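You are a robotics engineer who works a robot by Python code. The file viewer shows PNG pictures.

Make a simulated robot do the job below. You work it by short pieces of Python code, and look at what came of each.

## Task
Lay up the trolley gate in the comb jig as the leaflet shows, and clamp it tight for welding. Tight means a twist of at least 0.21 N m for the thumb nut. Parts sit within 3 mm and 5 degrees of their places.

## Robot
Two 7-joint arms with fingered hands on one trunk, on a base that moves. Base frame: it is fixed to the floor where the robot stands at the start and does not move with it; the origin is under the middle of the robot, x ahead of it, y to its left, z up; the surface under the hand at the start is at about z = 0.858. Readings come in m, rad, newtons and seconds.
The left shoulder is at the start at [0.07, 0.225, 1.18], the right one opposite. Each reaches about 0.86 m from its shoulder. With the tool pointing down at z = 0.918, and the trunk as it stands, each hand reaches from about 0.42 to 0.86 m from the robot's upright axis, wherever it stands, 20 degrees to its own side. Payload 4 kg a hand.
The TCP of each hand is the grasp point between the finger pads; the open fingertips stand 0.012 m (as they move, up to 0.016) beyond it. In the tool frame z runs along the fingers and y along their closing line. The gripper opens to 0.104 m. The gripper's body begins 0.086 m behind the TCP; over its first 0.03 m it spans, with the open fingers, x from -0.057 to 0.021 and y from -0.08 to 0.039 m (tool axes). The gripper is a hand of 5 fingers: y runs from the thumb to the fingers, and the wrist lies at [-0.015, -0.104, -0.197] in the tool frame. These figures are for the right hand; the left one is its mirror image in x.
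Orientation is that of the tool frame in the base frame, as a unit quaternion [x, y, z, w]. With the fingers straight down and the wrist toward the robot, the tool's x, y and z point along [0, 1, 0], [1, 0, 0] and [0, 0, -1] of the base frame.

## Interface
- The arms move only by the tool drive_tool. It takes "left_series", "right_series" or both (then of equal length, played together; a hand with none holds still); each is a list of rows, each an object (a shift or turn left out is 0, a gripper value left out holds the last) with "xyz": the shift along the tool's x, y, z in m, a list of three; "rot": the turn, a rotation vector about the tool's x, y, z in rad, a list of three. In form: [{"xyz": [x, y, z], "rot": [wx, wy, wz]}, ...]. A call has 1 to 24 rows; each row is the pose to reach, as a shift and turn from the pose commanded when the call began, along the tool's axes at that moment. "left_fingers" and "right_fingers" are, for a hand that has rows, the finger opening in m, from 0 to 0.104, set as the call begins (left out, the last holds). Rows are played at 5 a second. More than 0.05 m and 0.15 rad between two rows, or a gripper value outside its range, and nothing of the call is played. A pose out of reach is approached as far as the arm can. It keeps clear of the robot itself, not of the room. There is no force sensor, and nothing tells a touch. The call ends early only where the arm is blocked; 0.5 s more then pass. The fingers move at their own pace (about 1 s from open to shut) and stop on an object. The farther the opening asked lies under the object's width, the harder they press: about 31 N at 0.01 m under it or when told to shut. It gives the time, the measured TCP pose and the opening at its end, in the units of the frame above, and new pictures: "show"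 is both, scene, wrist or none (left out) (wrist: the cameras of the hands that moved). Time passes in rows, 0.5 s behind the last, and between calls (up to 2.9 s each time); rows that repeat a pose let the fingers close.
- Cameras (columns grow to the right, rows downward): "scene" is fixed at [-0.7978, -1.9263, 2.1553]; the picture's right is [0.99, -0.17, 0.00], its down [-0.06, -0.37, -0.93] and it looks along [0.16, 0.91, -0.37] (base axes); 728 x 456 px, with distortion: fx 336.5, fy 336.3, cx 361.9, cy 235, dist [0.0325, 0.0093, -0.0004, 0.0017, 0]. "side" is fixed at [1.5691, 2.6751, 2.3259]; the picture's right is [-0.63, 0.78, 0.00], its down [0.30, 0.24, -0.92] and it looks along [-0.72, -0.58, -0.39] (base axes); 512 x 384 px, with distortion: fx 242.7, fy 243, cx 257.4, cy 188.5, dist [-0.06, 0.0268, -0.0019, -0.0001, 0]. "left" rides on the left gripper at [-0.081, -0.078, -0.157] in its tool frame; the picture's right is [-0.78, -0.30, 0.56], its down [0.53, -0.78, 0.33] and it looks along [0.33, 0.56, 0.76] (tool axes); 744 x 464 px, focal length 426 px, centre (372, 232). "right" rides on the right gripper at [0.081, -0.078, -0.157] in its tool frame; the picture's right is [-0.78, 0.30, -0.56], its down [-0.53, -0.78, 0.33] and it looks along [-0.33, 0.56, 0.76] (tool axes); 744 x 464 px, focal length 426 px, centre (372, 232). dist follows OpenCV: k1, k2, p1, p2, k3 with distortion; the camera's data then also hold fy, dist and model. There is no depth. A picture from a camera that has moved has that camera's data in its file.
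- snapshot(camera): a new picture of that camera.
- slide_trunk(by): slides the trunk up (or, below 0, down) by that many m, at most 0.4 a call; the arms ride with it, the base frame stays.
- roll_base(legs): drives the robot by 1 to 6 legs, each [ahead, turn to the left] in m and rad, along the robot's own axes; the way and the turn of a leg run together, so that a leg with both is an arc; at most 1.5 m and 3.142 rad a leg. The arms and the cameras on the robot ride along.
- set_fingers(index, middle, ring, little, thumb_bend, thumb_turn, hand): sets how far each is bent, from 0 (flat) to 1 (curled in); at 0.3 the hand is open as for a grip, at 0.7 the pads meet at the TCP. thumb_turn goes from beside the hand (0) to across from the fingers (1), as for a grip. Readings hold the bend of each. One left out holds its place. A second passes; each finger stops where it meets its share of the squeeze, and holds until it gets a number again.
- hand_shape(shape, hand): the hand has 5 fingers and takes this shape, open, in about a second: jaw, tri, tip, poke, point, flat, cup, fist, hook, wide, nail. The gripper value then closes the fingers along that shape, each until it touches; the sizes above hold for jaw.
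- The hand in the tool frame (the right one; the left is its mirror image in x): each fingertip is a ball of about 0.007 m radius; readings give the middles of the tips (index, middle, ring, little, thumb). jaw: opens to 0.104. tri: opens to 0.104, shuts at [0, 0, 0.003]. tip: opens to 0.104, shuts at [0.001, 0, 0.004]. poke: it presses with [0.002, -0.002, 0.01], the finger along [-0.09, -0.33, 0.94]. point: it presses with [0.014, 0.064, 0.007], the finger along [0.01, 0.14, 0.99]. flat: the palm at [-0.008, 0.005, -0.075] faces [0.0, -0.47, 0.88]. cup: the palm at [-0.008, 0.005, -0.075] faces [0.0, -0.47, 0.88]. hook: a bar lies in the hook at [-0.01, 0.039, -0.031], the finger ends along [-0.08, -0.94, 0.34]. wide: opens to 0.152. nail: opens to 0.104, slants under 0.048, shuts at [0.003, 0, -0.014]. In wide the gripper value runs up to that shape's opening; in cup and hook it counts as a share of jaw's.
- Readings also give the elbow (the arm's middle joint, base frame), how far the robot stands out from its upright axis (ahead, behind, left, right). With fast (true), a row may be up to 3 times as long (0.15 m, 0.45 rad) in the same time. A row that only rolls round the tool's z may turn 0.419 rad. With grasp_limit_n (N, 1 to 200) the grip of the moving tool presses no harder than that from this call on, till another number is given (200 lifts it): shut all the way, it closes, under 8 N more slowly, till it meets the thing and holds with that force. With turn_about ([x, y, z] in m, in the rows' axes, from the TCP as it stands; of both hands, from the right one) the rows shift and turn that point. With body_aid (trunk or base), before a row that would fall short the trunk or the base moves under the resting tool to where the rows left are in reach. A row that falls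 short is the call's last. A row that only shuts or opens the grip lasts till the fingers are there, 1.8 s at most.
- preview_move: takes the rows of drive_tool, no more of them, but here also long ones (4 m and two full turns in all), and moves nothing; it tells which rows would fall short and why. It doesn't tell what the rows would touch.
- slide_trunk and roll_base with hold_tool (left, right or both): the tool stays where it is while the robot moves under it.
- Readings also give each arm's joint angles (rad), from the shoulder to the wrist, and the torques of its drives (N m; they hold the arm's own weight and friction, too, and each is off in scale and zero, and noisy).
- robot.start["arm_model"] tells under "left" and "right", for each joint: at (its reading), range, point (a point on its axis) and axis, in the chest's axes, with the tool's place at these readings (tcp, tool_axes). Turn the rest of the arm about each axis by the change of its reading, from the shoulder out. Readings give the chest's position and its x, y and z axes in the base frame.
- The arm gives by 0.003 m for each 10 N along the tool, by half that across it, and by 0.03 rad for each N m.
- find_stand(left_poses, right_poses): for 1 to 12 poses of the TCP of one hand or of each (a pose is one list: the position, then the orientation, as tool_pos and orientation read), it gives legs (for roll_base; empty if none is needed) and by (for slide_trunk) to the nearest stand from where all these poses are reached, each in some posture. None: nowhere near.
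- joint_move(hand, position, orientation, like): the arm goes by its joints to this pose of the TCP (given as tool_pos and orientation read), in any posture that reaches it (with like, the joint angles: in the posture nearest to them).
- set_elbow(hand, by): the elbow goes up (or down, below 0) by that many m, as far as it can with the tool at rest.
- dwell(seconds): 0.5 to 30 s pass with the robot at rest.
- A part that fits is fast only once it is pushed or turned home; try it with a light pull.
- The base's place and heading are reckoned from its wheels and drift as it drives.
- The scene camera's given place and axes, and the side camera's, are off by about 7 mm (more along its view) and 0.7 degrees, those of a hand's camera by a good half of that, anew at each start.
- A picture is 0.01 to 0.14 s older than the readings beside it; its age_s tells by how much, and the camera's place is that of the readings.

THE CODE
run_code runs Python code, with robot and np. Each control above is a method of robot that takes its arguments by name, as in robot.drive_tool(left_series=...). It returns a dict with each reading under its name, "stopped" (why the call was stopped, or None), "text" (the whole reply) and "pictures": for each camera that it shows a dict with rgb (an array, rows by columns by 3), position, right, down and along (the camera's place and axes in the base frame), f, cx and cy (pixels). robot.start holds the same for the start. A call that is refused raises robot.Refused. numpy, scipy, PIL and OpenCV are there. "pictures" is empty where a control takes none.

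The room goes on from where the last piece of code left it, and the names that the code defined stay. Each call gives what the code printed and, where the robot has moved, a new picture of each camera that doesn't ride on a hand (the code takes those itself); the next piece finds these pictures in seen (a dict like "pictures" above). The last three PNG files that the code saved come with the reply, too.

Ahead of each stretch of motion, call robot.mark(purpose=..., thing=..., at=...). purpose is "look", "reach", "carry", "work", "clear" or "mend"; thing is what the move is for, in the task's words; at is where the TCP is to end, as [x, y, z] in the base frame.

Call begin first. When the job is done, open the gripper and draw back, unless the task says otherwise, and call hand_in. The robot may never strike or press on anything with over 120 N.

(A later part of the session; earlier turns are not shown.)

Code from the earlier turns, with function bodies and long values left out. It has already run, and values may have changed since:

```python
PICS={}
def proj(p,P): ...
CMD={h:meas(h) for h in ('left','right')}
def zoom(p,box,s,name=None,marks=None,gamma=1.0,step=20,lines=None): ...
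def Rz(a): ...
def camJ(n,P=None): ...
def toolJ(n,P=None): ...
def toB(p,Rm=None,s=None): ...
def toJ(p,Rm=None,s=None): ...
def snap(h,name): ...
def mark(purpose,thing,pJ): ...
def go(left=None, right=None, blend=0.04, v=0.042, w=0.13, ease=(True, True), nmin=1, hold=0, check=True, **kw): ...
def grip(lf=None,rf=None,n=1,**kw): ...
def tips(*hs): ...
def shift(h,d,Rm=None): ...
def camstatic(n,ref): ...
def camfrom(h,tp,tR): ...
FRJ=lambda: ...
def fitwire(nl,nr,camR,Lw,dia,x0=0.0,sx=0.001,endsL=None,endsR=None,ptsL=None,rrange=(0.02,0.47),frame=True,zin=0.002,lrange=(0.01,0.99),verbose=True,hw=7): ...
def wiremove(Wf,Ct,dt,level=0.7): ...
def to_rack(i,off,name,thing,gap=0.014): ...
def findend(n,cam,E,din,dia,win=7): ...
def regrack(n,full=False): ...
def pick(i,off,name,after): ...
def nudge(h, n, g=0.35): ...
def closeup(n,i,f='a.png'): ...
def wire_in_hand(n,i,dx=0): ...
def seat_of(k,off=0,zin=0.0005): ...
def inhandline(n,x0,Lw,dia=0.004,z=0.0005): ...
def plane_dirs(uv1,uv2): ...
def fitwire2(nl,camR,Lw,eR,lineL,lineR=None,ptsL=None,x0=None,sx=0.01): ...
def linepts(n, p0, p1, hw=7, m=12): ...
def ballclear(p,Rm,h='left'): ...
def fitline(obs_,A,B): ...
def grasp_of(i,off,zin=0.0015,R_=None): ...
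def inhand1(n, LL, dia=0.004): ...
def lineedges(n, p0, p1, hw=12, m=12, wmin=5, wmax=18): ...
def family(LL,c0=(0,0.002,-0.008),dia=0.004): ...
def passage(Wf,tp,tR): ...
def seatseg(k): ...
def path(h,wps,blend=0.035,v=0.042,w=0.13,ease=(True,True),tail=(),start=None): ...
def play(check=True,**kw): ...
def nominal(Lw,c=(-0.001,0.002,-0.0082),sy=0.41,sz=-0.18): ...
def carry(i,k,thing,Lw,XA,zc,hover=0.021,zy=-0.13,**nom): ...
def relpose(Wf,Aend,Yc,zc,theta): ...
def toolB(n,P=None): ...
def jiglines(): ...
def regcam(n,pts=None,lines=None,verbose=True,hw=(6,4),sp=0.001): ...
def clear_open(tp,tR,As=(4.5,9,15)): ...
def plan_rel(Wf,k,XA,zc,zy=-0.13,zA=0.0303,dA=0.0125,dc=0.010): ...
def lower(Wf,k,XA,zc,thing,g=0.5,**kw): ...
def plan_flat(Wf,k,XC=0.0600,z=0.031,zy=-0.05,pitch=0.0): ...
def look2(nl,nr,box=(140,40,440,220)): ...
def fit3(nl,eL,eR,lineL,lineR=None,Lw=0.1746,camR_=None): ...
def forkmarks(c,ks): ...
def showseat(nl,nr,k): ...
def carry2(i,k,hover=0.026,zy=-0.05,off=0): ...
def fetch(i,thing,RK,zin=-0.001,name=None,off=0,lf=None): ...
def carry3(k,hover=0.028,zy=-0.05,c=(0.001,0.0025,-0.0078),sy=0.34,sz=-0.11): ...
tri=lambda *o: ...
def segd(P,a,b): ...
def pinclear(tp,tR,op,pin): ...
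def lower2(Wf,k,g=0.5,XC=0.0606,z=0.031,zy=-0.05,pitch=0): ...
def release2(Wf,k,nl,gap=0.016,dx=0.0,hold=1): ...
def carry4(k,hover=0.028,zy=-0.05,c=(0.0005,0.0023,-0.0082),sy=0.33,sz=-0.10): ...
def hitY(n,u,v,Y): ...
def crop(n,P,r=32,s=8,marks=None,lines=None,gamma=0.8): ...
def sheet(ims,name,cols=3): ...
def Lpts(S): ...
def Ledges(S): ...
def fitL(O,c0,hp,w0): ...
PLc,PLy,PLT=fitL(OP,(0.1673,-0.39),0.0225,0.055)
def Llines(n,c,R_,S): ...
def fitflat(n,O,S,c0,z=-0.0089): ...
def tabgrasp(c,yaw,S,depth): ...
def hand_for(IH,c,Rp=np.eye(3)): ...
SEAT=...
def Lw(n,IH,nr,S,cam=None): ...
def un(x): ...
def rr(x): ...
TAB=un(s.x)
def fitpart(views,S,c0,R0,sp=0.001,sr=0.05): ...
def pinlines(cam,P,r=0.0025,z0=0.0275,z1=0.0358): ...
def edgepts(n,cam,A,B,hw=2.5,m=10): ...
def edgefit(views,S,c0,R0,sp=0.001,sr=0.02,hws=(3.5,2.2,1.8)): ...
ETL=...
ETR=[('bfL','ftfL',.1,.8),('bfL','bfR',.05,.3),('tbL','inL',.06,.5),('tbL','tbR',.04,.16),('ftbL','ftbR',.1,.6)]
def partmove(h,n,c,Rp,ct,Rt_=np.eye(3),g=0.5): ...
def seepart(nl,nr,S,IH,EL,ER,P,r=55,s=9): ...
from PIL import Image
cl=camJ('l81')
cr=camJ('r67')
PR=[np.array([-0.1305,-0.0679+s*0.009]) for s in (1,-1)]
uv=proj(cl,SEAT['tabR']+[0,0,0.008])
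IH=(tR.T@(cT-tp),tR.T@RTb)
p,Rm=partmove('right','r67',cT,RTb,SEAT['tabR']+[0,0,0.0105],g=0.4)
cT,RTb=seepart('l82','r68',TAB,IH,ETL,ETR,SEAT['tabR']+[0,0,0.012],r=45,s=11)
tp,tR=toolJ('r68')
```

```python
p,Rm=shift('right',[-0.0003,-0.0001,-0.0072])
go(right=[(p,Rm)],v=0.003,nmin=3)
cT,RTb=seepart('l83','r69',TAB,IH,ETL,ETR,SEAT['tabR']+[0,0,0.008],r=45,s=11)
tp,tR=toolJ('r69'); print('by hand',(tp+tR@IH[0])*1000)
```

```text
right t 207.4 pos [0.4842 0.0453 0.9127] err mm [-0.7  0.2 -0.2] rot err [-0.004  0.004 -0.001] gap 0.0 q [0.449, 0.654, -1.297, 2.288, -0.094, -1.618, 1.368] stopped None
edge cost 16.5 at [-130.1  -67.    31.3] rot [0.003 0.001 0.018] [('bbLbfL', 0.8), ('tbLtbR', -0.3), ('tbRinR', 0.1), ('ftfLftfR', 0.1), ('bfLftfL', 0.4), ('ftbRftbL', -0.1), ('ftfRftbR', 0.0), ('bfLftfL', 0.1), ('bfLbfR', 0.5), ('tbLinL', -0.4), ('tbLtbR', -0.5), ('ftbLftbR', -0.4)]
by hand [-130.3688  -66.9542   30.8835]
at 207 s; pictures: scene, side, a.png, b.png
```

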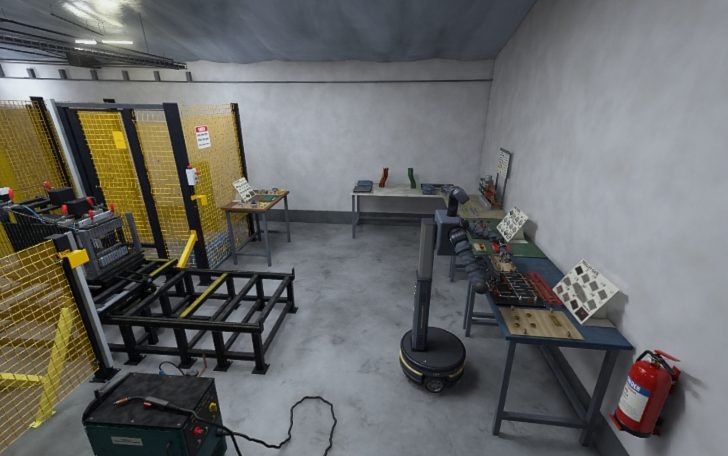

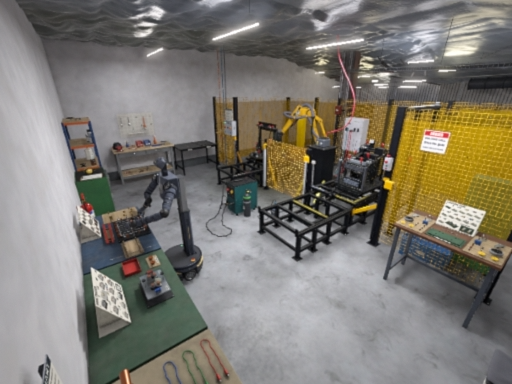

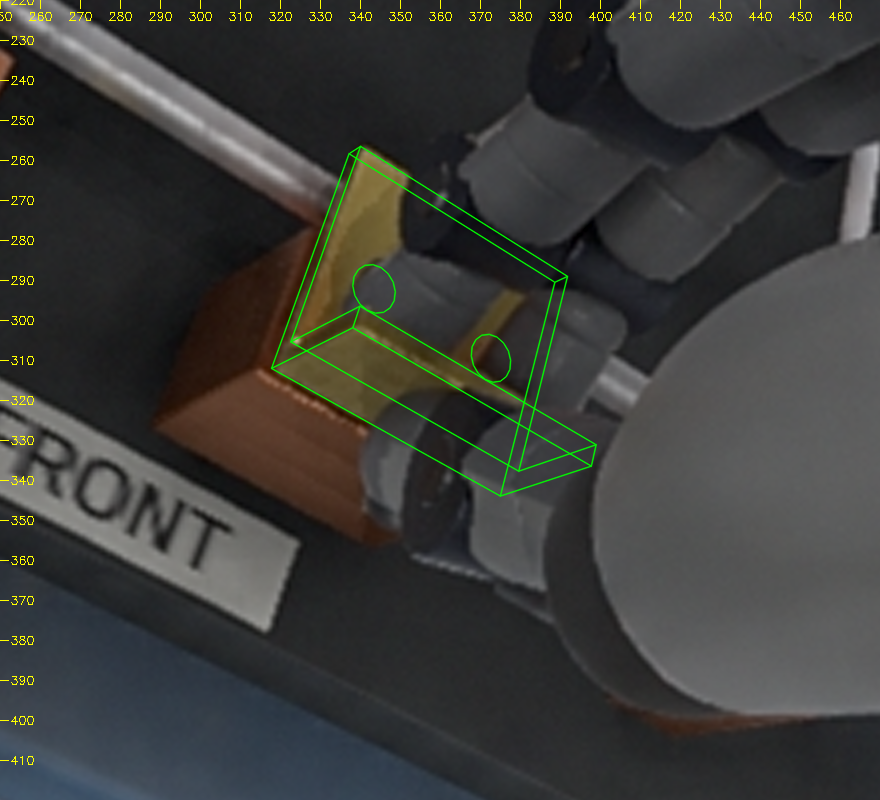

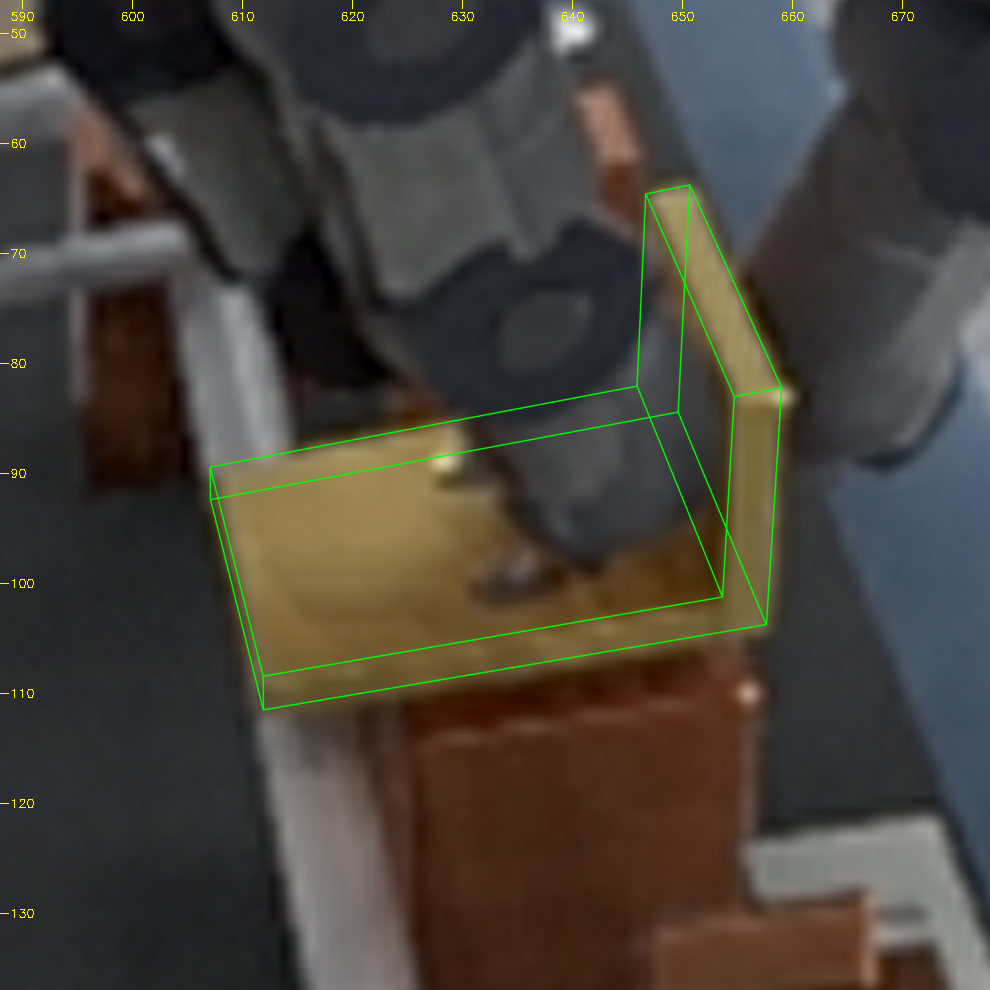

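```python
p0,Rm=toJ(*CMD['right'])
p=p0+[0,0,0.035]; mark('clear','tab',p)
rows=[toB(p0+[0,0,0.0005],Rm)]*2+[toB(p0+[0,0,z],Rm) for z in (0.003,0.010,0.022,0.035)]
play(right=rows,rf=0.010)
snap('left','l84'); snap('right','r70'); cl=regcam('l84'); regcam('r70')
uv=proj(cl,SEAT['tabR']); zoom(PICS['l84'],(uv[0]-45,uv[1]-55,uv[0]+45,uv[1]+35),10,'b.png',gamma=0.8,step=10,lines=Llines('l84',SEAT['tabR'],np.eye(3),TAB))
g,RG=tabgrasp(PLc,PLy,PLT,0.0055); print(g)
mark('reach','plate',g)
go(right=[(np.array([-0.125,-0.09,0.105]),RG),(np.array([0.11,-0.33,0.095]),RG),(g+[0,0,0.05],RG),(g+[0,0,0.018],RG)],blend=0.04,rf=0.016)
snap('right','r71'); snap('left','l85')
uv=proj(camJ('r71'),PLc); zoom(PICS['r71'],(uv[0]-120,uv[1]-90,uv[0]+120,uv[1]+100),5,'a.png',gamma=0.8,step=10,lines=Llines('r71',PLc,Rz(PLy),PLT))
Image.fromarray(PICS['r71']['rgb']).save('c.png')
```

```text
right t 209.9 pos [0.4844 0.0454 0.948 ] err mm [-0.5  0.3  0.1] rot err [-0.004  0.004 -0.001] gap 0.0081 q [0.48, 0.642, -1.25, 2.374, -0.037, -1.719, 1.328] stopped None
l84 corr [-1.  -0.4 -0.1  1.5 -1.  -0.1] lines [(20, -0.2), (11, 0.0), (24, -1.1), (12, -0.2), (25, 0.2), (25, -0.6), (25, -0.4), (13, -0.2), (25, -0.6), (25, -0.7), (15, -0.5), (5, 0.1)] pts []
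r70 corr [-0.1 -0.1 -0.4 -0.3 -0.2 -0.3] lines [(7, -0.2), (14, -0.5), (16, 0.5), (7, 0.1), (25, 0.3), (25, 0.0), (25, -0.3), (14, -0.3)] pts []
[ 0.1489 -0.3896  0.0062]
right t 213.0 pos [ 0.6815 -0.3415  0.8911] err mm [-2.5 -0.2  0.4] rot err [0.001 0.001 0.001] gap 0.0139 q [0.799, 0.897, -1.016, 1.147, 0.967, -0.62, 0.33] stopped None
at 213 s; pictures: scene, side, b.png, a.png, c.png
```

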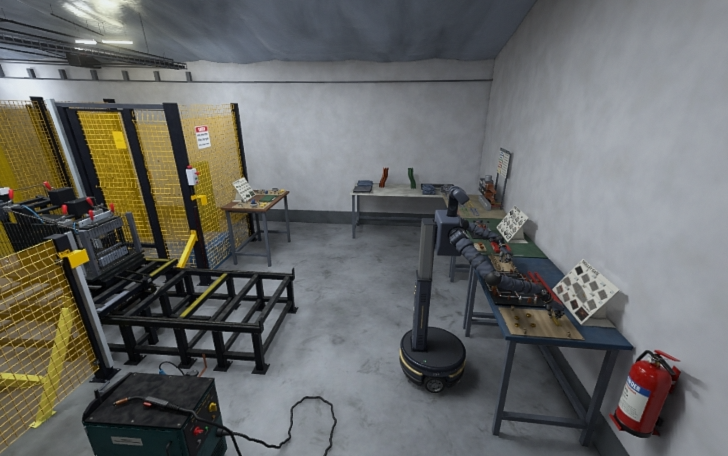

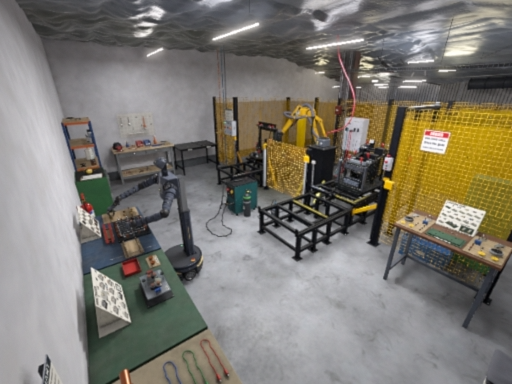

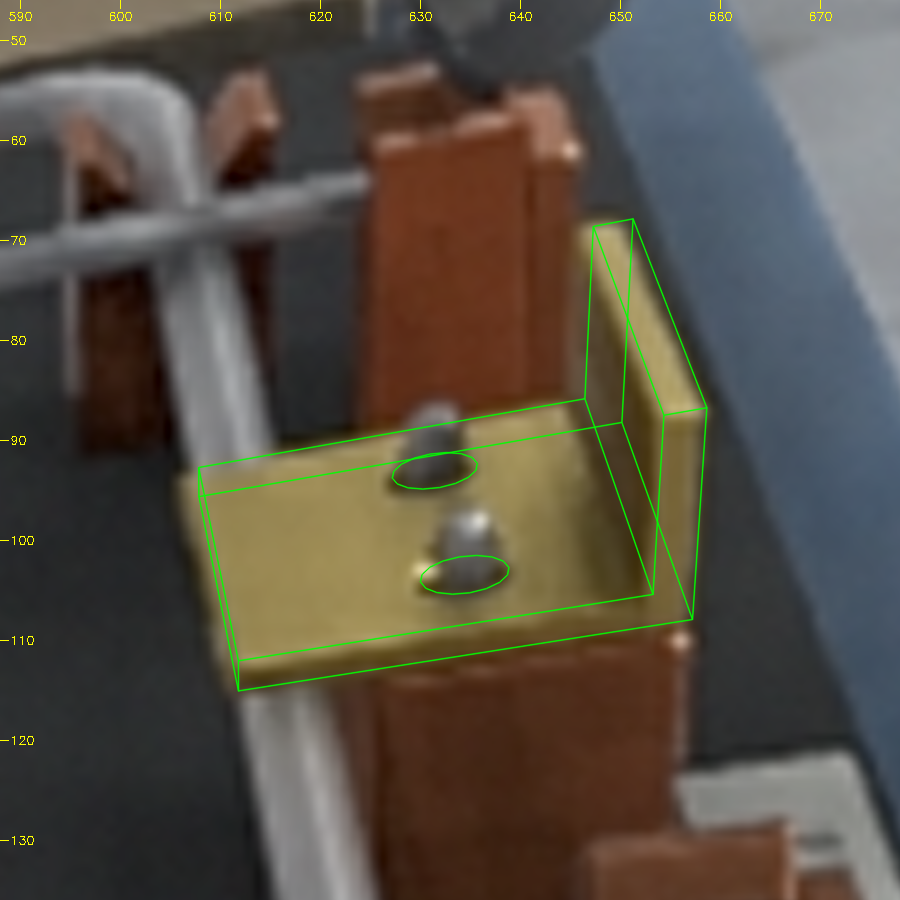

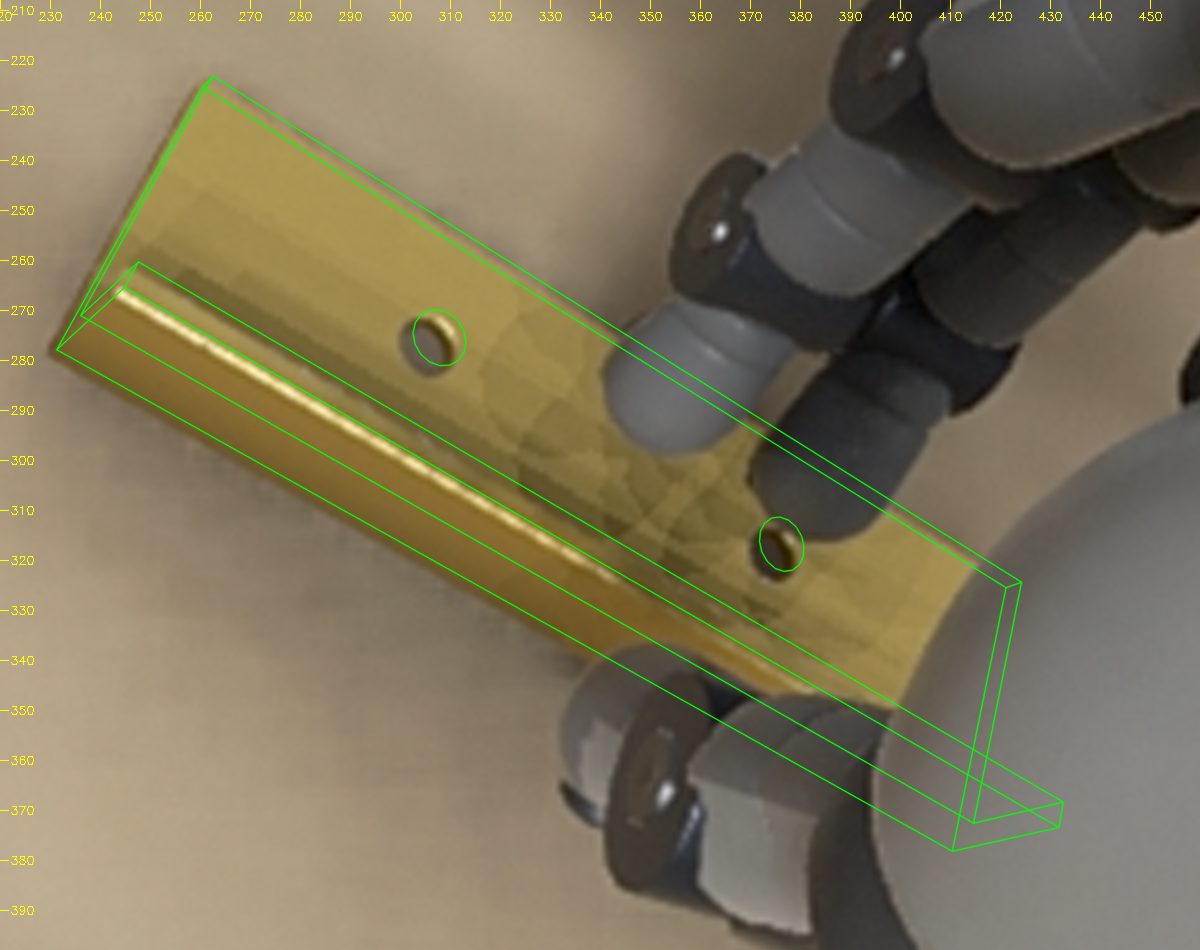

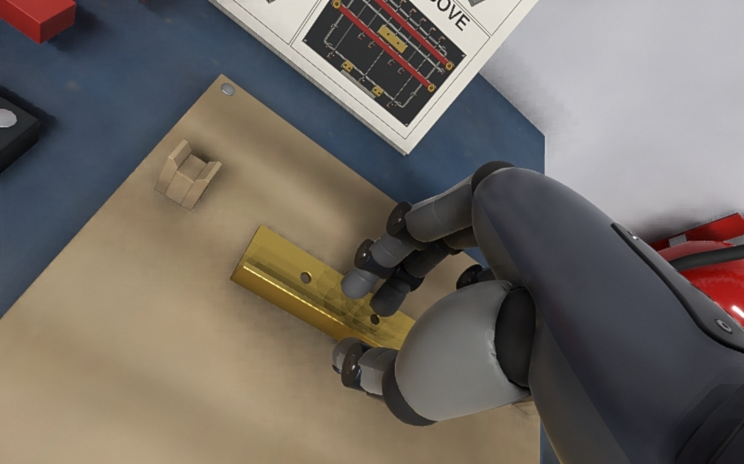

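```python
c3,y3=fitflat('r71',{'hL':(305.8,277.0),'hR':(375.2,318.3),'bfL':(229.5,278.5),'tbL':(260.5,224)},PLT,PLc)
src=np.asarray(PICS['r71']['rgb'])
# rectify the top view
q=np.float32([[346.5,-15],[466,64],[408,125],[302,36]])
zoom(PICS['r71'],(285,0,485,140),6,'a.png',step=0)
print([k for k in PICS])
```

```text
[ 0.1666 -0.3891 -0.0022] [ 0.4 -0.4 -0.4 -0.  -0.4  0.3  0.4  0.1]
['l0', 'r0', 'r1', 'r2', 'l1', 'r3', 'l2', 'r4', 'l3', 'r5', 'l4', 'r6', 'l5', 'r7', 'l6', 'r8', 'l7', 'r9', 'l8', 'r10', 'l9', 'r11', 'l10', 'r12', 'l11', 'r13', 'l12', 'r14', 'l13', 'r15', 'l14', 'r16', 'l15', 'r17', 'l16', 'r18', 'l17', 'l18', 'r19', 'l19', 'r20', 'r21', 'l20', 'r22', 'l21', 'l22', 'l23', 'l24', 'l25', 'l26', 'l27', 'l28', 'l29', 'r23', 'l30', 'r24', 'l31', 'r25', 'l32', 'r26', 'l33', 'r27', 'l34', 'r28', 'l35', 'l36', 'l37', 'l38', 'l39', 'r29', 'l40', 'r30', 'l41', 'r31', 'l42', 'r32', 'l43', 'r33', 'l44', 'r34', 'l45', 'r35', 'l46', 'l47', 'r36', 'l48', 'r37', 'l49', 'r38', 'l50', 'l51', 'r39', 'l52', 'l53', 'l54', 'l55', 'r40', 'l56', 'r41', 'l57', 'r42', 'l58', 'l59', 'r43', 'l60', 'r44', 'l61', 'r45', 'l62', 'r46', 'l63', 'r47', 'l64', 'r48', 'l65', 'l66', 'r49', 'l67', 'r50', 'l68', 'r51', 'l69', 'l70', 'r52', 'l71', 'r53', 'l72', 'r54', 'l73', 'r55', 'l74', 'r56', 'r57', 'r58', 'r59', 'l75', 'r60', 'l76', 'r61', 'l77', 'r62', 'l78', 'l79', 'r63', 'r64', 'l80', 'r65', 'r66', 'r67', 'l81', 'r68', 'l82', 'r69', 'l83', 'l84', 'r70', 'r71', 'l85']
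at 213 s; pictures: a.png
```

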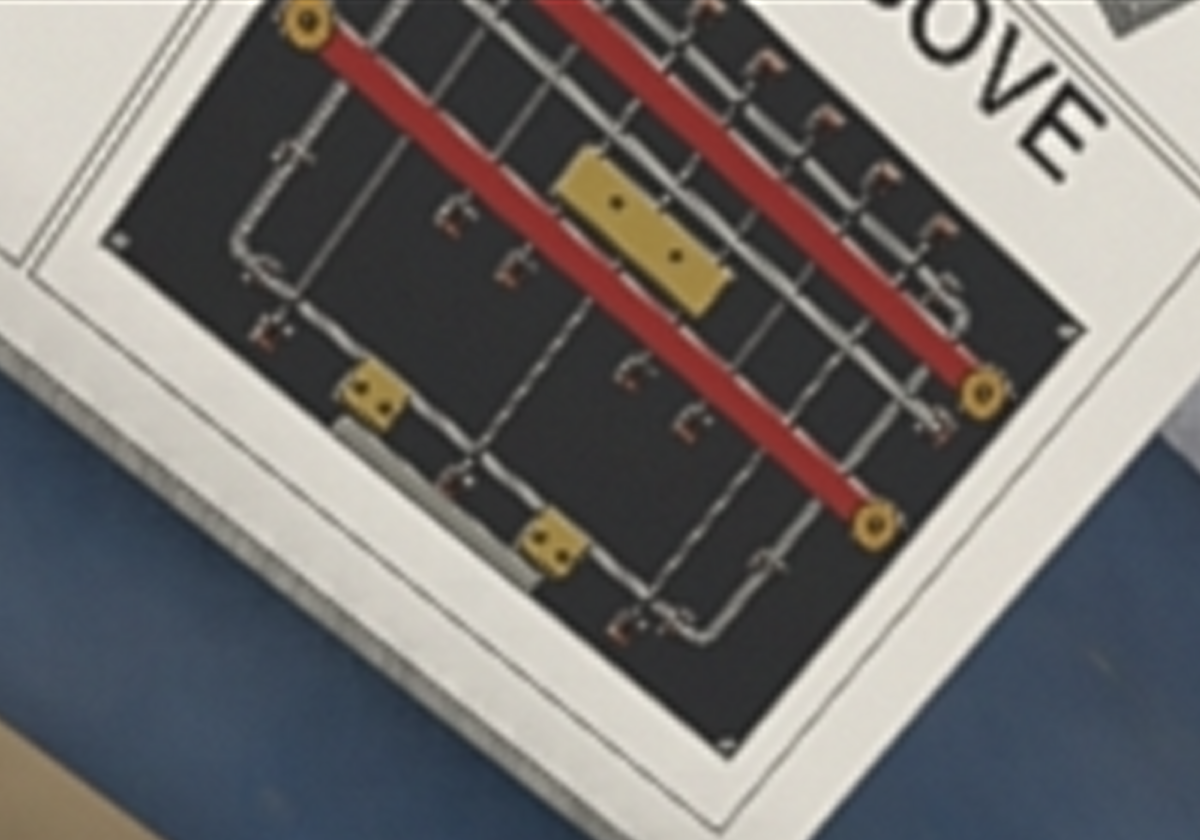

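```python
g,RG=tabgrasp(c3,y3,PLT,0.0055); print(g, toolJ('r71')[0], toJ(*CMD['right'])[0])
nudge('right','r71',0.4)
go(right=[(g,RG)],v=0.008,nmin=3)
snap('right','r72')
print(toolJ('r72')[0])
uv=proj(camJ('r72'),c3); zoom(PICS['r72'],(uv[0]-120,uv[1]-90,uv[0]+120,uv[1]+100),5,'a.png',gamma=0.8,step=10,lines=Llines('r72',c3,Rz(y3),PLT))
```

```text
[ 0.1478 -0.389   0.006 ] [ 0.1463 -0.3904  0.0245] [ 0.1489 -0.3896  0.0242]
right t 214.2 pos [ 0.683  -0.3401  0.8723] err mm [-0.1  0.4 -0.2] rot err [0.001 0.001 0.002] gap 0.0139 q [0.784, 0.864, -1.018, 1.096, 0.96, -0.583, 0.316] stopped None
[ 0.1481 -0.3888  0.0062]
at 214 s; pictures: scene, side, a.png
```

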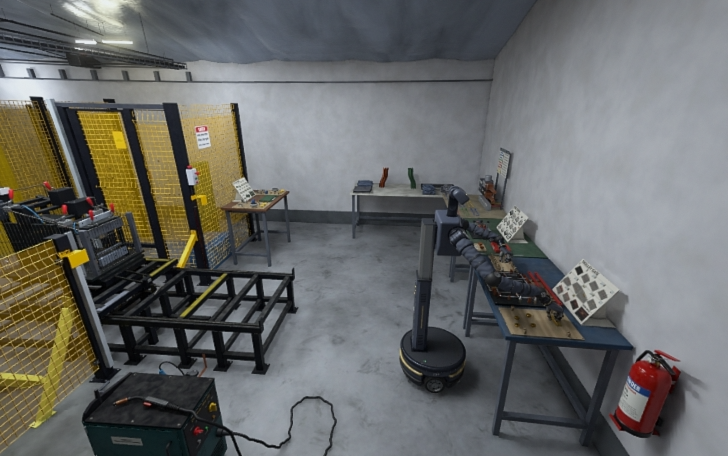

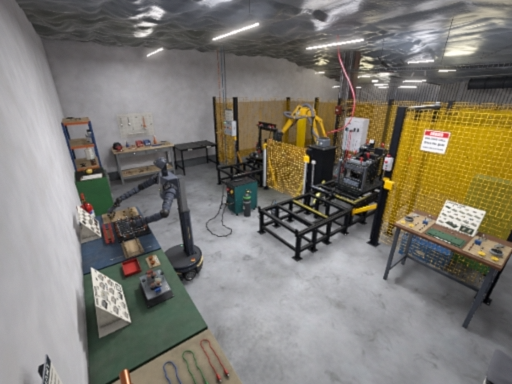

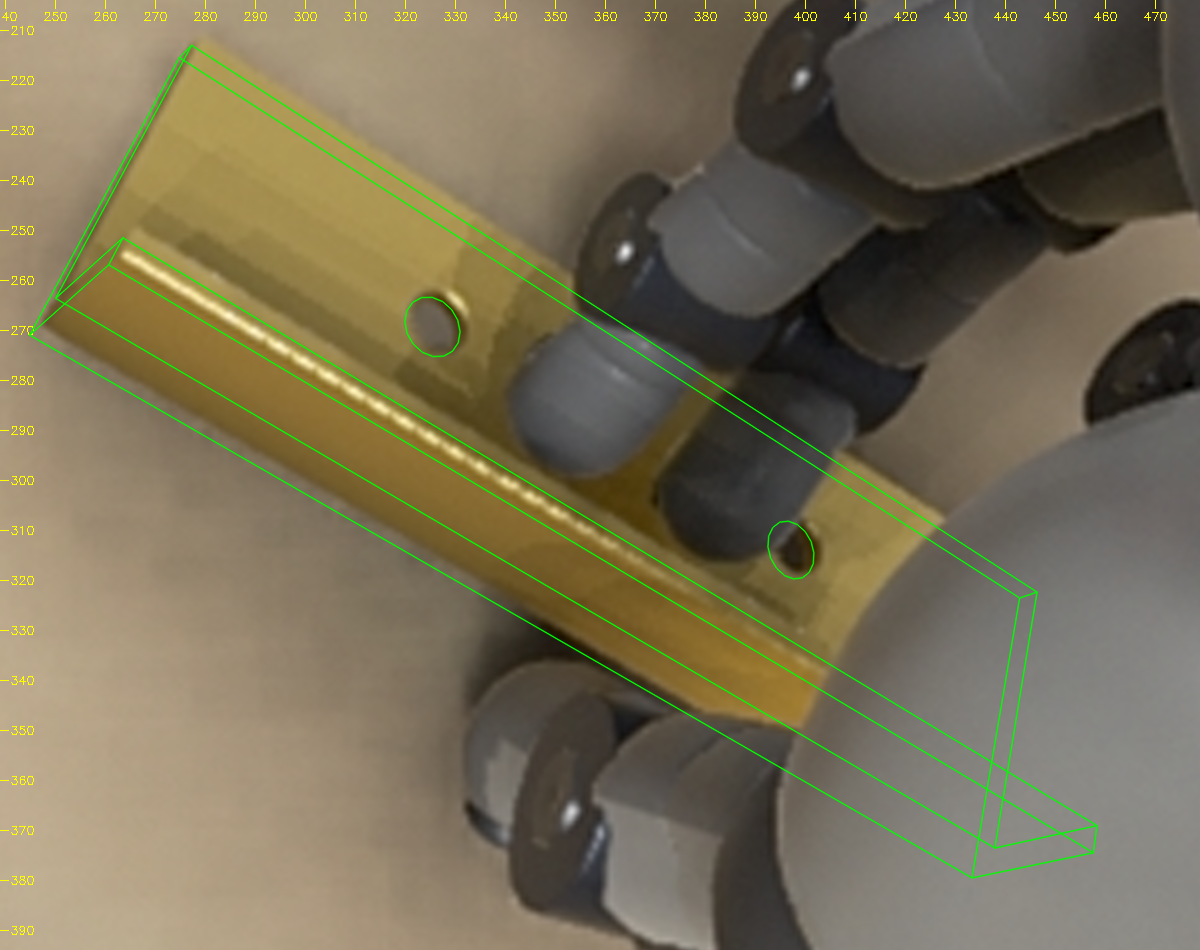

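```python
c3,y3=fitflat('r72',{'hL':(326.8,267.8),'hR':(398.6,313.2),'bfL':(247,269.3),'tbL':(279.2,211.3)},PLT,c3)
tp,tR=toolJ('r72'); IH=(tR.T@(c3-tp),tR.T@Rz(y3))
grip(rf=0.0,grasp_limit_n=13)
snap('right','r73')
mark('carry','plate',hand_for(IH,SEAT['plate'])[0])
go(right=[shift('right',[0,0,0.012])],v=0.005,nmin=3)
snap('right','r74'); snap('left','l86')
ims=[]
for n in ('r73','r74'):
    tp,tR=toolJ(n); ims.append(zoom(PICS[n],(235,200,455,370),4,None,gamma=0.8,step=10,lines=Llines(n,tp+tR@IH[0],tR@IH[1],PLT)))
Image.fromarray(ims[0]).save('a.png');Image.fromarray(ims[1]).save('b.png')
cl=regcam('l86',verbose=False); uv=proj(cl,c3+[0,0,0.015]); zoom(PICS['l86'],(uv[0]-45,uv[1]-45,uv[0]+45,uv[1]+35),10,'c.png',gamma=0.9,step=10,lines=Llines('l86',tp+tR@IH[0],tR@IH[1],PLT)[:8])
```

```text
[ 0.1675 -0.3896 -0.0076] [ 0.2  0.2 -0.4 -0.3 -0.1 -0.3  0.1  0.4]
right t 215.3 pos [ 0.6843 -0.3403  0.873 ] err mm [1.2 0.2 0.5] rot err [ 0.002 -0.     0.004] gap 0.0 q [0.785, 0.864, -1.018, 1.096, 0.96, -0.583, 0.316] stopped None
right t 216.6 pos [ 0.6833 -0.3405  0.8834] err mm [ 0.2 -0.  -1.1] rot err [-0.001  0.003  0.005] gap 0.0 q [0.794, 0.88, -1.012, 1.122, 0.962, -0.609, 0.323] stopped None
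at 217 s; pictures: scene, side, a.png, b.png, c.png
```

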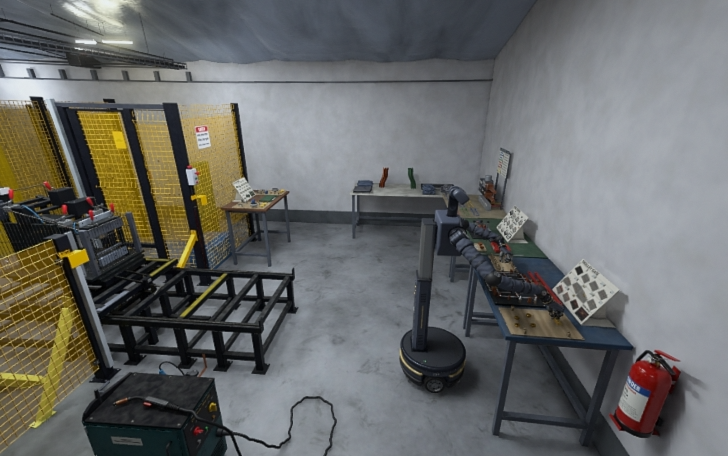

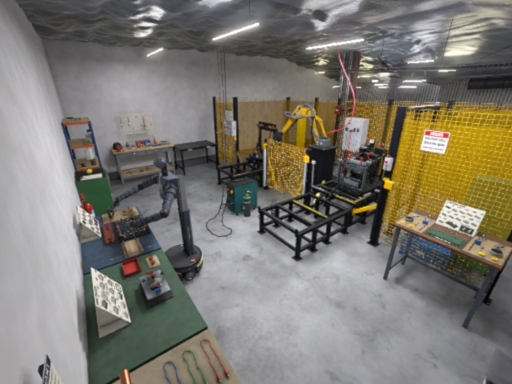

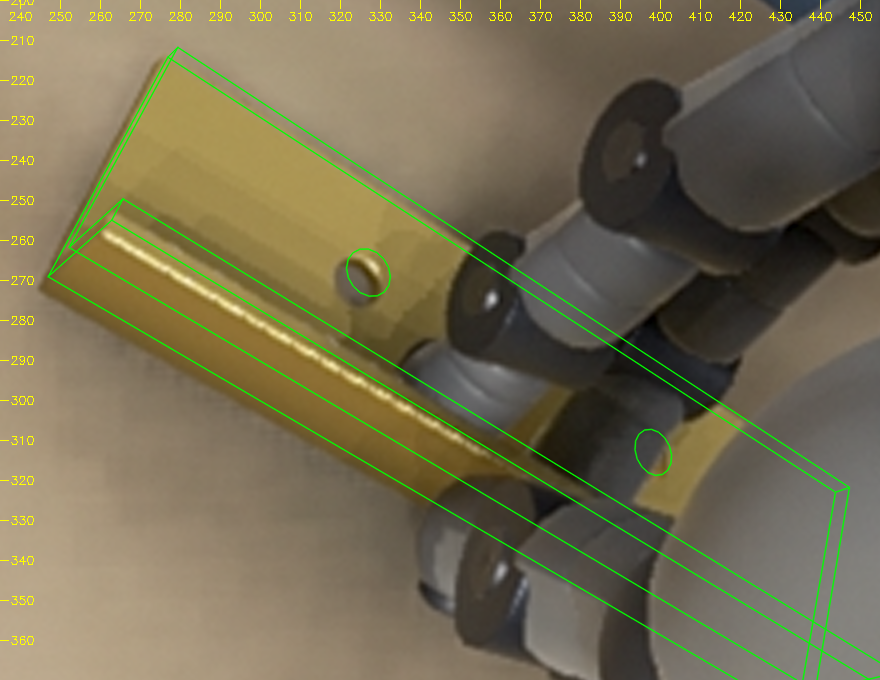

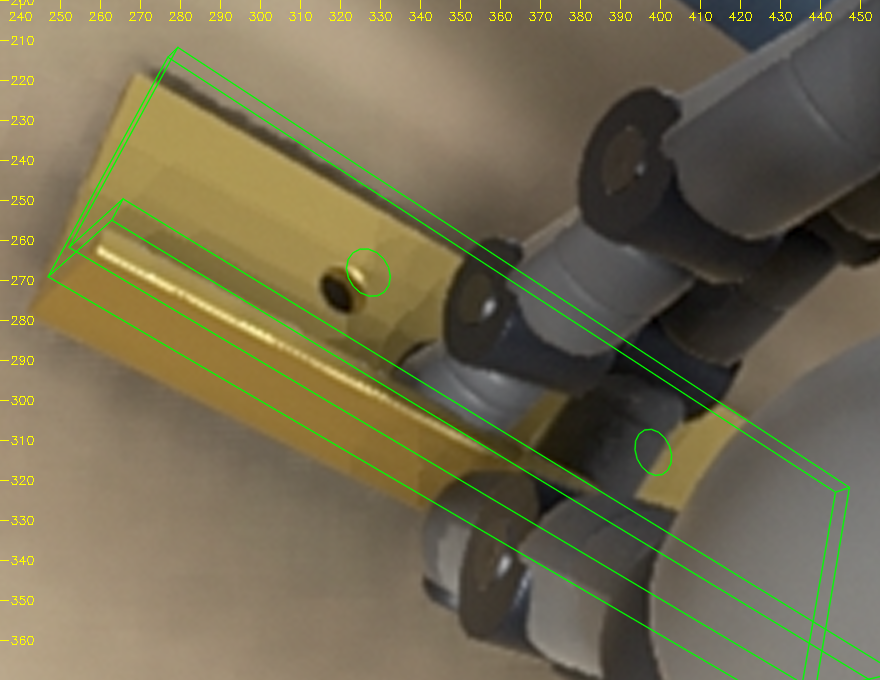

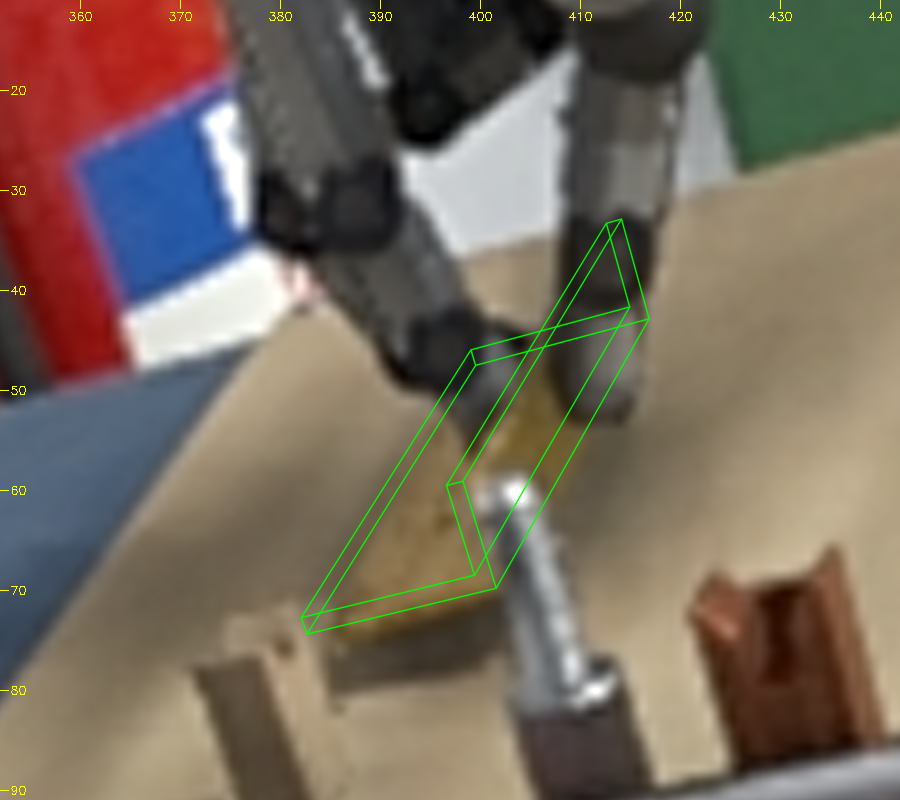

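```python
tp,tR=toolJ('r74')
c,R_=fitpart([('r74',{'tbL':(268.8,218),'bfL':(242,278.5),'ftfL':(258.6,262.7),'hL':(321.3,272.2),'ftbL':(261,257)})],PLT,tp+tR@IH[0],tR@IH[1],sp=0.003,sr=0.3)
EPR=[('bfL','bfR',0.02,0.38),('tbL','tbR',0.02,0.36),('tbL','inL',0.08,0.6),('bfL','ftfL',0.1,0.8),('ftbL','ftbR',0.03,0.2)]
c,R_=edgefit([('r74',EPR[:4])],PLT,c,R_,sp=0.001,sr=0.05,hws=(2.5,2))
zoom(PICS['r74'],(235,200,455,370),5,'a.png',gamma=0.8,step=10,lines=Llines('r74',c,R_,PLT))
zoom(PICS['l86'],(uv[0]-45,uv[1]-45,uv[0]+45,uv[1]+35),10,'c.png',gamma=0.9,step=10,lines=Llines('l86',c,R_,PLT)[:8])
print(tp,tips('right'))
```

```text
part cost 1.7 at [ 165.4 -388.4    1.5] rot [0.006 0.066 0.064]
edge cost 1.1 at [ 165.5 -388.     1.4] rot [0.011 0.048 0.064] [('bfLbfR', -0.0), ('tbLtbR', 0.0), ('tbLinL', -0.1), ('bfLftfL', 0.1)]
right 0.0 [[10.4, 5.8, 5.2], [-8.9, 6.9, 4.3], [-0.6, -6.5, 2.0]] [0.69, 0.7, 1.0, 1.0, 0.7, 1.0]
[ 0.1477 -0.3895  0.0173] None
at 217 s; pictures: a.png, c.png
```

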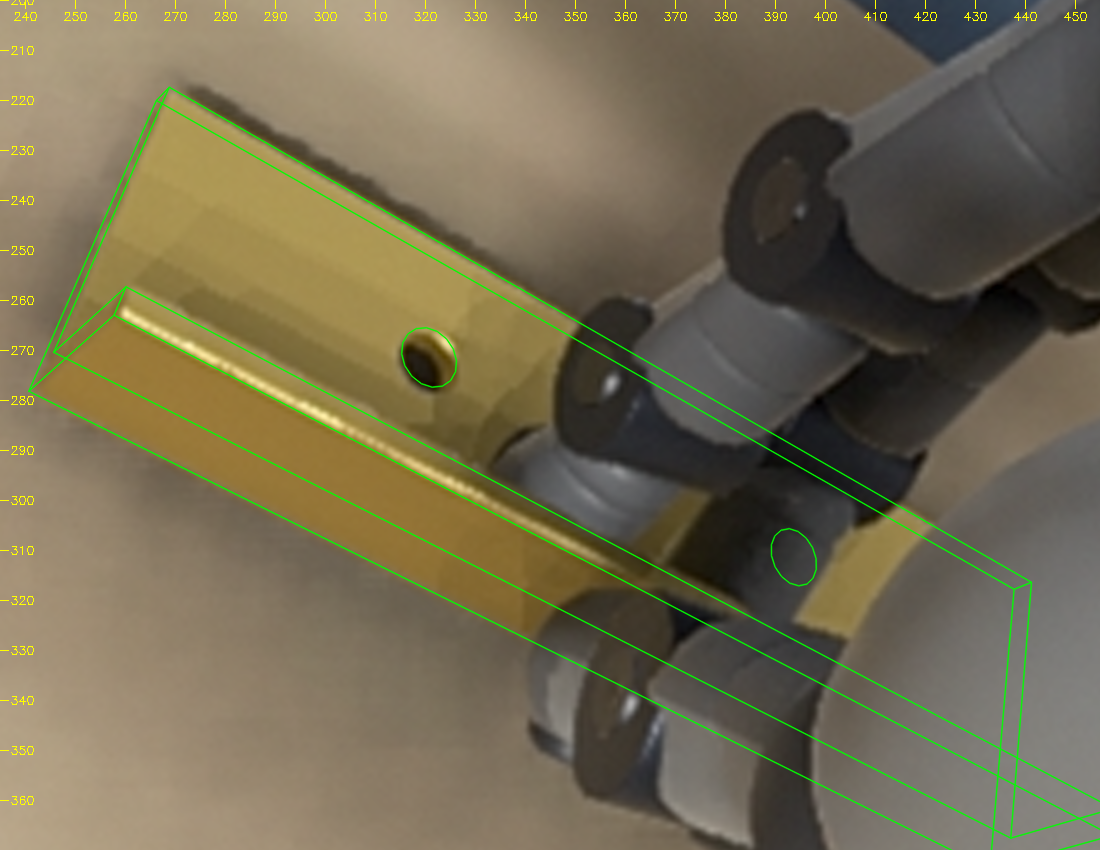

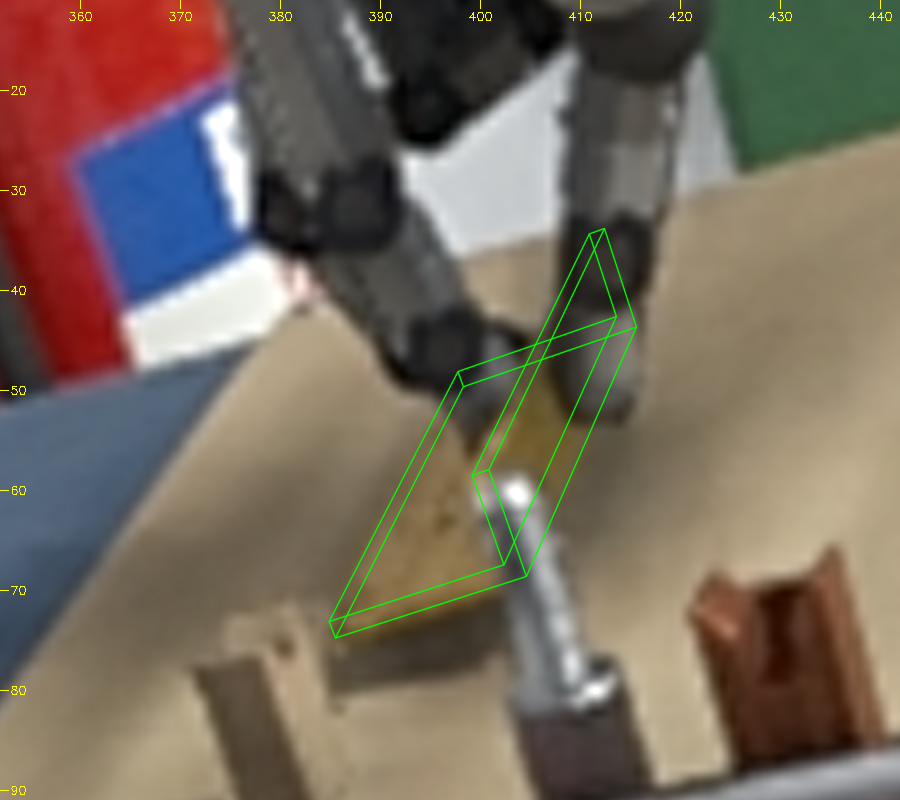

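```python
IH=(tR.T@(c-tp),tR.T@R_)
pt,Rh=hand_for(IH,SEAT['plate']+[0,0,0.0175]); print(pt)
p0,Rm=toJ(*CMD['right'])
go(right=[(np.array([p0[0]-0.005,p0[1],0.094]),Rh),(np.array([0.08,-0.2,0.10]),Rh),(np.array([pt[0],pt[1],0.098]),Rh),(pt,Rh)],blend=0.03,v=0.032)
def seeplate(nl,nr,EL=None):
    snap('right',nr); snap('left',nl); cl=regcam(nl,verbose=False); regcam(nr,verbose=False)
    tp,tR=toolJ(nr); c,R_=edgefit([(nr,EPR[:4])]+([(nl,EL)] if EL else []),PLT,tp+tR@IH[0],tR@IH[1],sp=0.001,sr=0.03)
    PP=[np.array([0.0397,s*0.0225]) for s in (1,-1)]
    zoom(PICS[nr],(225,195,445,375),5,'a.png',gamma=0.8,step=10,lines=Llines(nr,c,R_,PLT)+[(l,(255,0,255)) for P in PP for l in pinlines(camJ(nr),P,z0=0.0315,z1=0.0406)])
    uv=proj(cl,SEAT['plate']+[-0.004,0,0.014]); zoom(PICS[nl],(uv[0]-55,uv[1]-65,uv[0]+55,uv[1]+65),8,'b.png',gamma=0.8,step=10,lines=Llines(nl,c,R_,PLT)+[(l,(255,0,255)) for P in PP for l in pinlines(cl,P,z0=0.0315,z1=0.0406)])
    return c,R_
c,R_=seeplate('l87','r75')
```

```text
[ 0.0212 -0.0001  0.064 ]
right t 220.5 pos [0.6621 0.0683 0.9309] err mm [1.  0.4 0.4] rot err [0.001 0.    0.003] gap 0.0 q [0.721, 0.346, -1.185, 1.778, 0.068, -1.508, 1.26] stopped None
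edge cost 3.9 at [38.9 -0.4 49.9] rot [-0.01   0.006 -0.013] [('bfLbfR', 0.1), ('tbLtbR', -0.0), ('tbLinL', 0.0), ('bfLftfL', -0.1)]
at 220 s; pictures: scene, side, a.png, b.png
```

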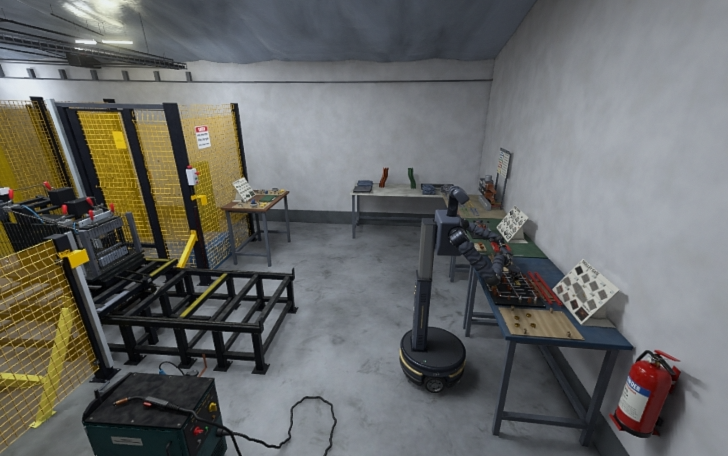

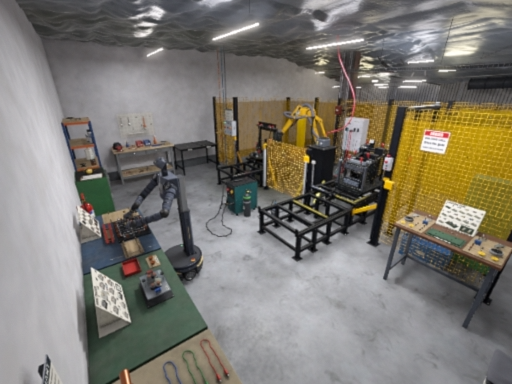

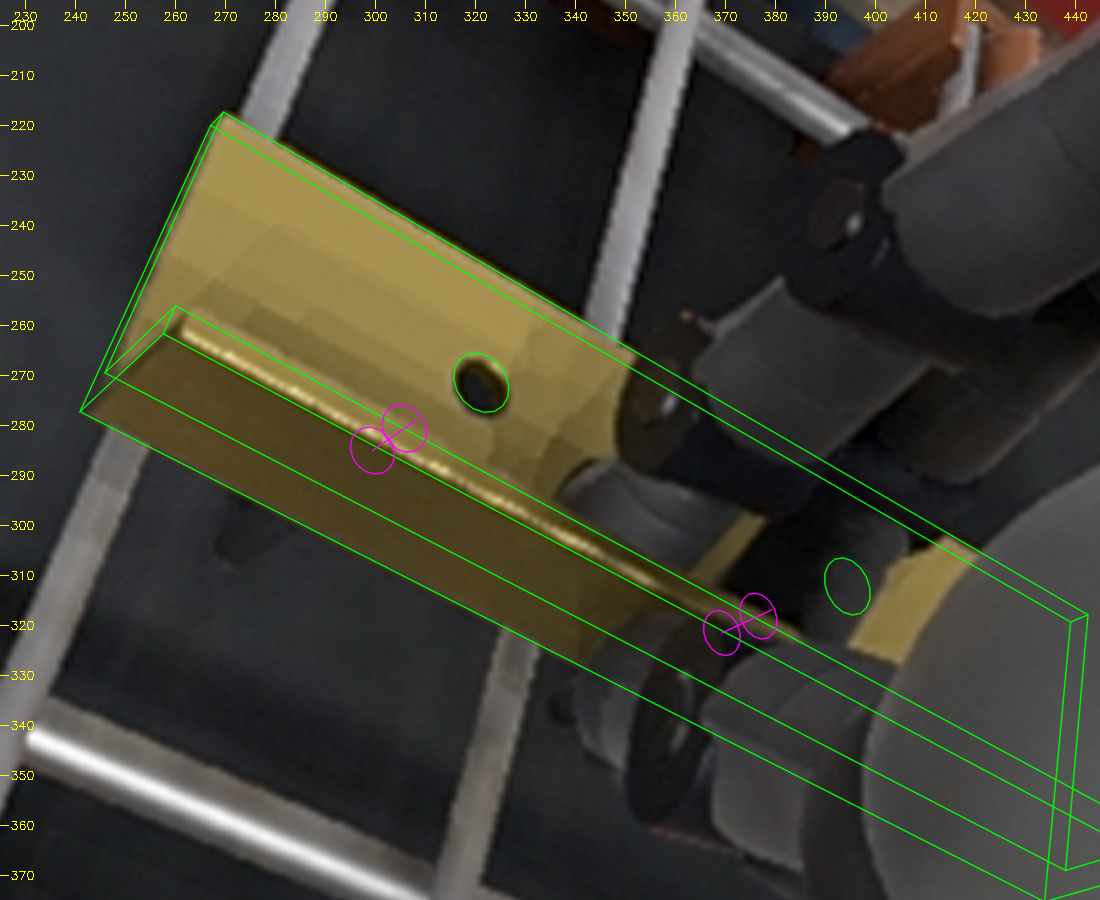

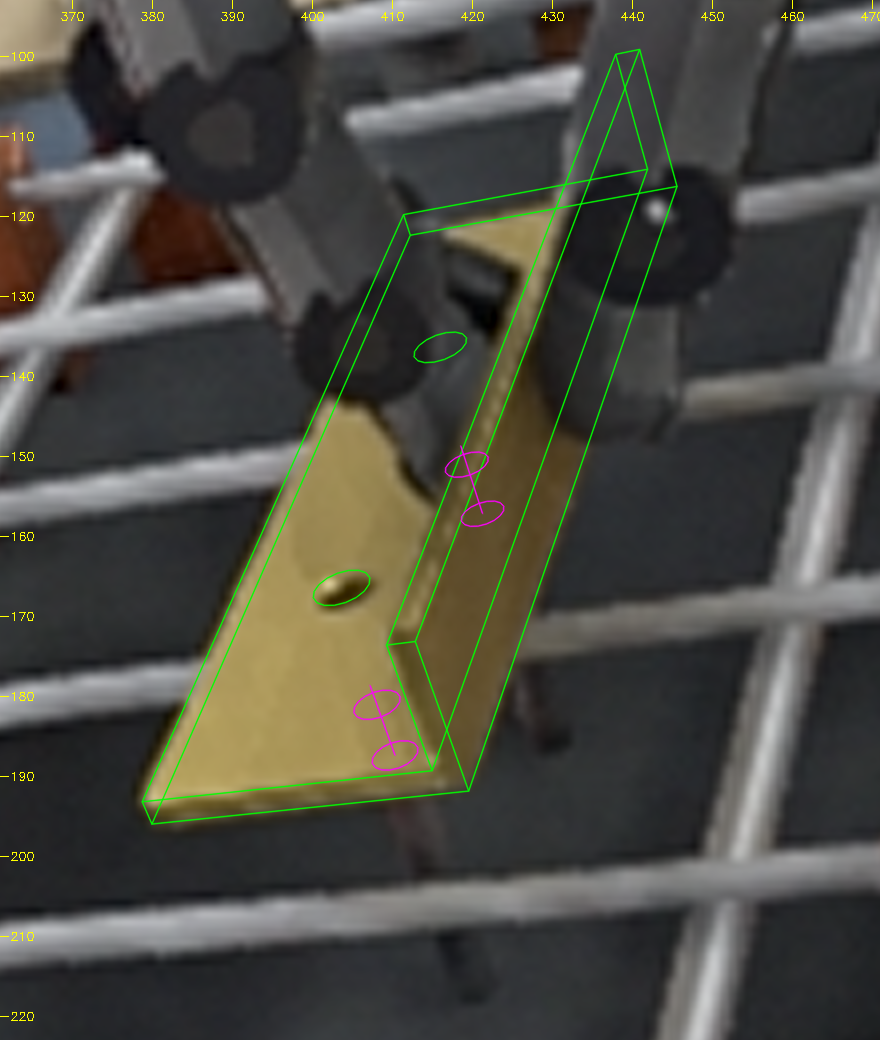

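```python
EPL=[('tbL','tbR',0.04,0.52),('bbL','bfL',0.08,0.92),('bfL','bfR',0.03,0.45),('ftfL','ftfR',0.05,0.4),('tbR','inR',0.25,0.6)]
c,R_=edgefit([('r75',EPR[:4]),('l87',EPL)],PLT,c,R_,sp=0.001,sr=0.03)
PP=[np.array([0.0397,s*0.0225]) for s in (1,-1)]
cl=camJ('l84'); uv=proj(cl,SEAT['plate'])
zoom(PICS['l84'],(uv[0]-30,uv[1]-35,uv[0]+30,uv[1]+55),11,'b.png',gamma=0.7,step=10,lines=[(l,(255,0,255)) for P in PP for l in pinlines(cl,P,r=0.002,z0=0.0,z1=0.0406)])
cr=camJ('r70'); uv=proj(cr,SEAT['plate']); print(uv)
cr=camJ('r69'); uv=proj(cr,SEAT['plate']); print(uv)
zoom(PICS['r69'],(uv[0]-60,uv[1]-45,uv[0]+60,uv[1]+55),8,'a.png',gamma=0.7,step=10,lines=[(l,(255,0,255)) for P in PP for l in pinlines(cr,P,r=0.002,z0=0.0,z1=0.0406)])
cr=camJ('r75')
zoom(PICS['r75'],(255,265,365,355),8,'c.png',gamma=0.5,step=10,lines=[(l,(255,0,255)) for P in PP for l in pinlines(cr,P,r=0.002,z0=0.0,z1=0.0406)])
```

```text
edge cost 9.7 at [39.2 -0.2 49.1] rot [ 0.014  0.009 -0.005] [('bfLbfR', 0.0), ('tbLtbR', -0.1), ('tbLinL', -0.0), ('bfLftfL', -0.2), ('tbLtbR', -0.0), ('bbLbfL', -0.0), ('bfLbfR', 0.2), ('ftfLftfR', 0.0), ('tbRinR', 0.1)]
[321.6939  73.7492]
[347.2453  41.1228]
at 220 s; pictures: b.png, a.png, c.png
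```

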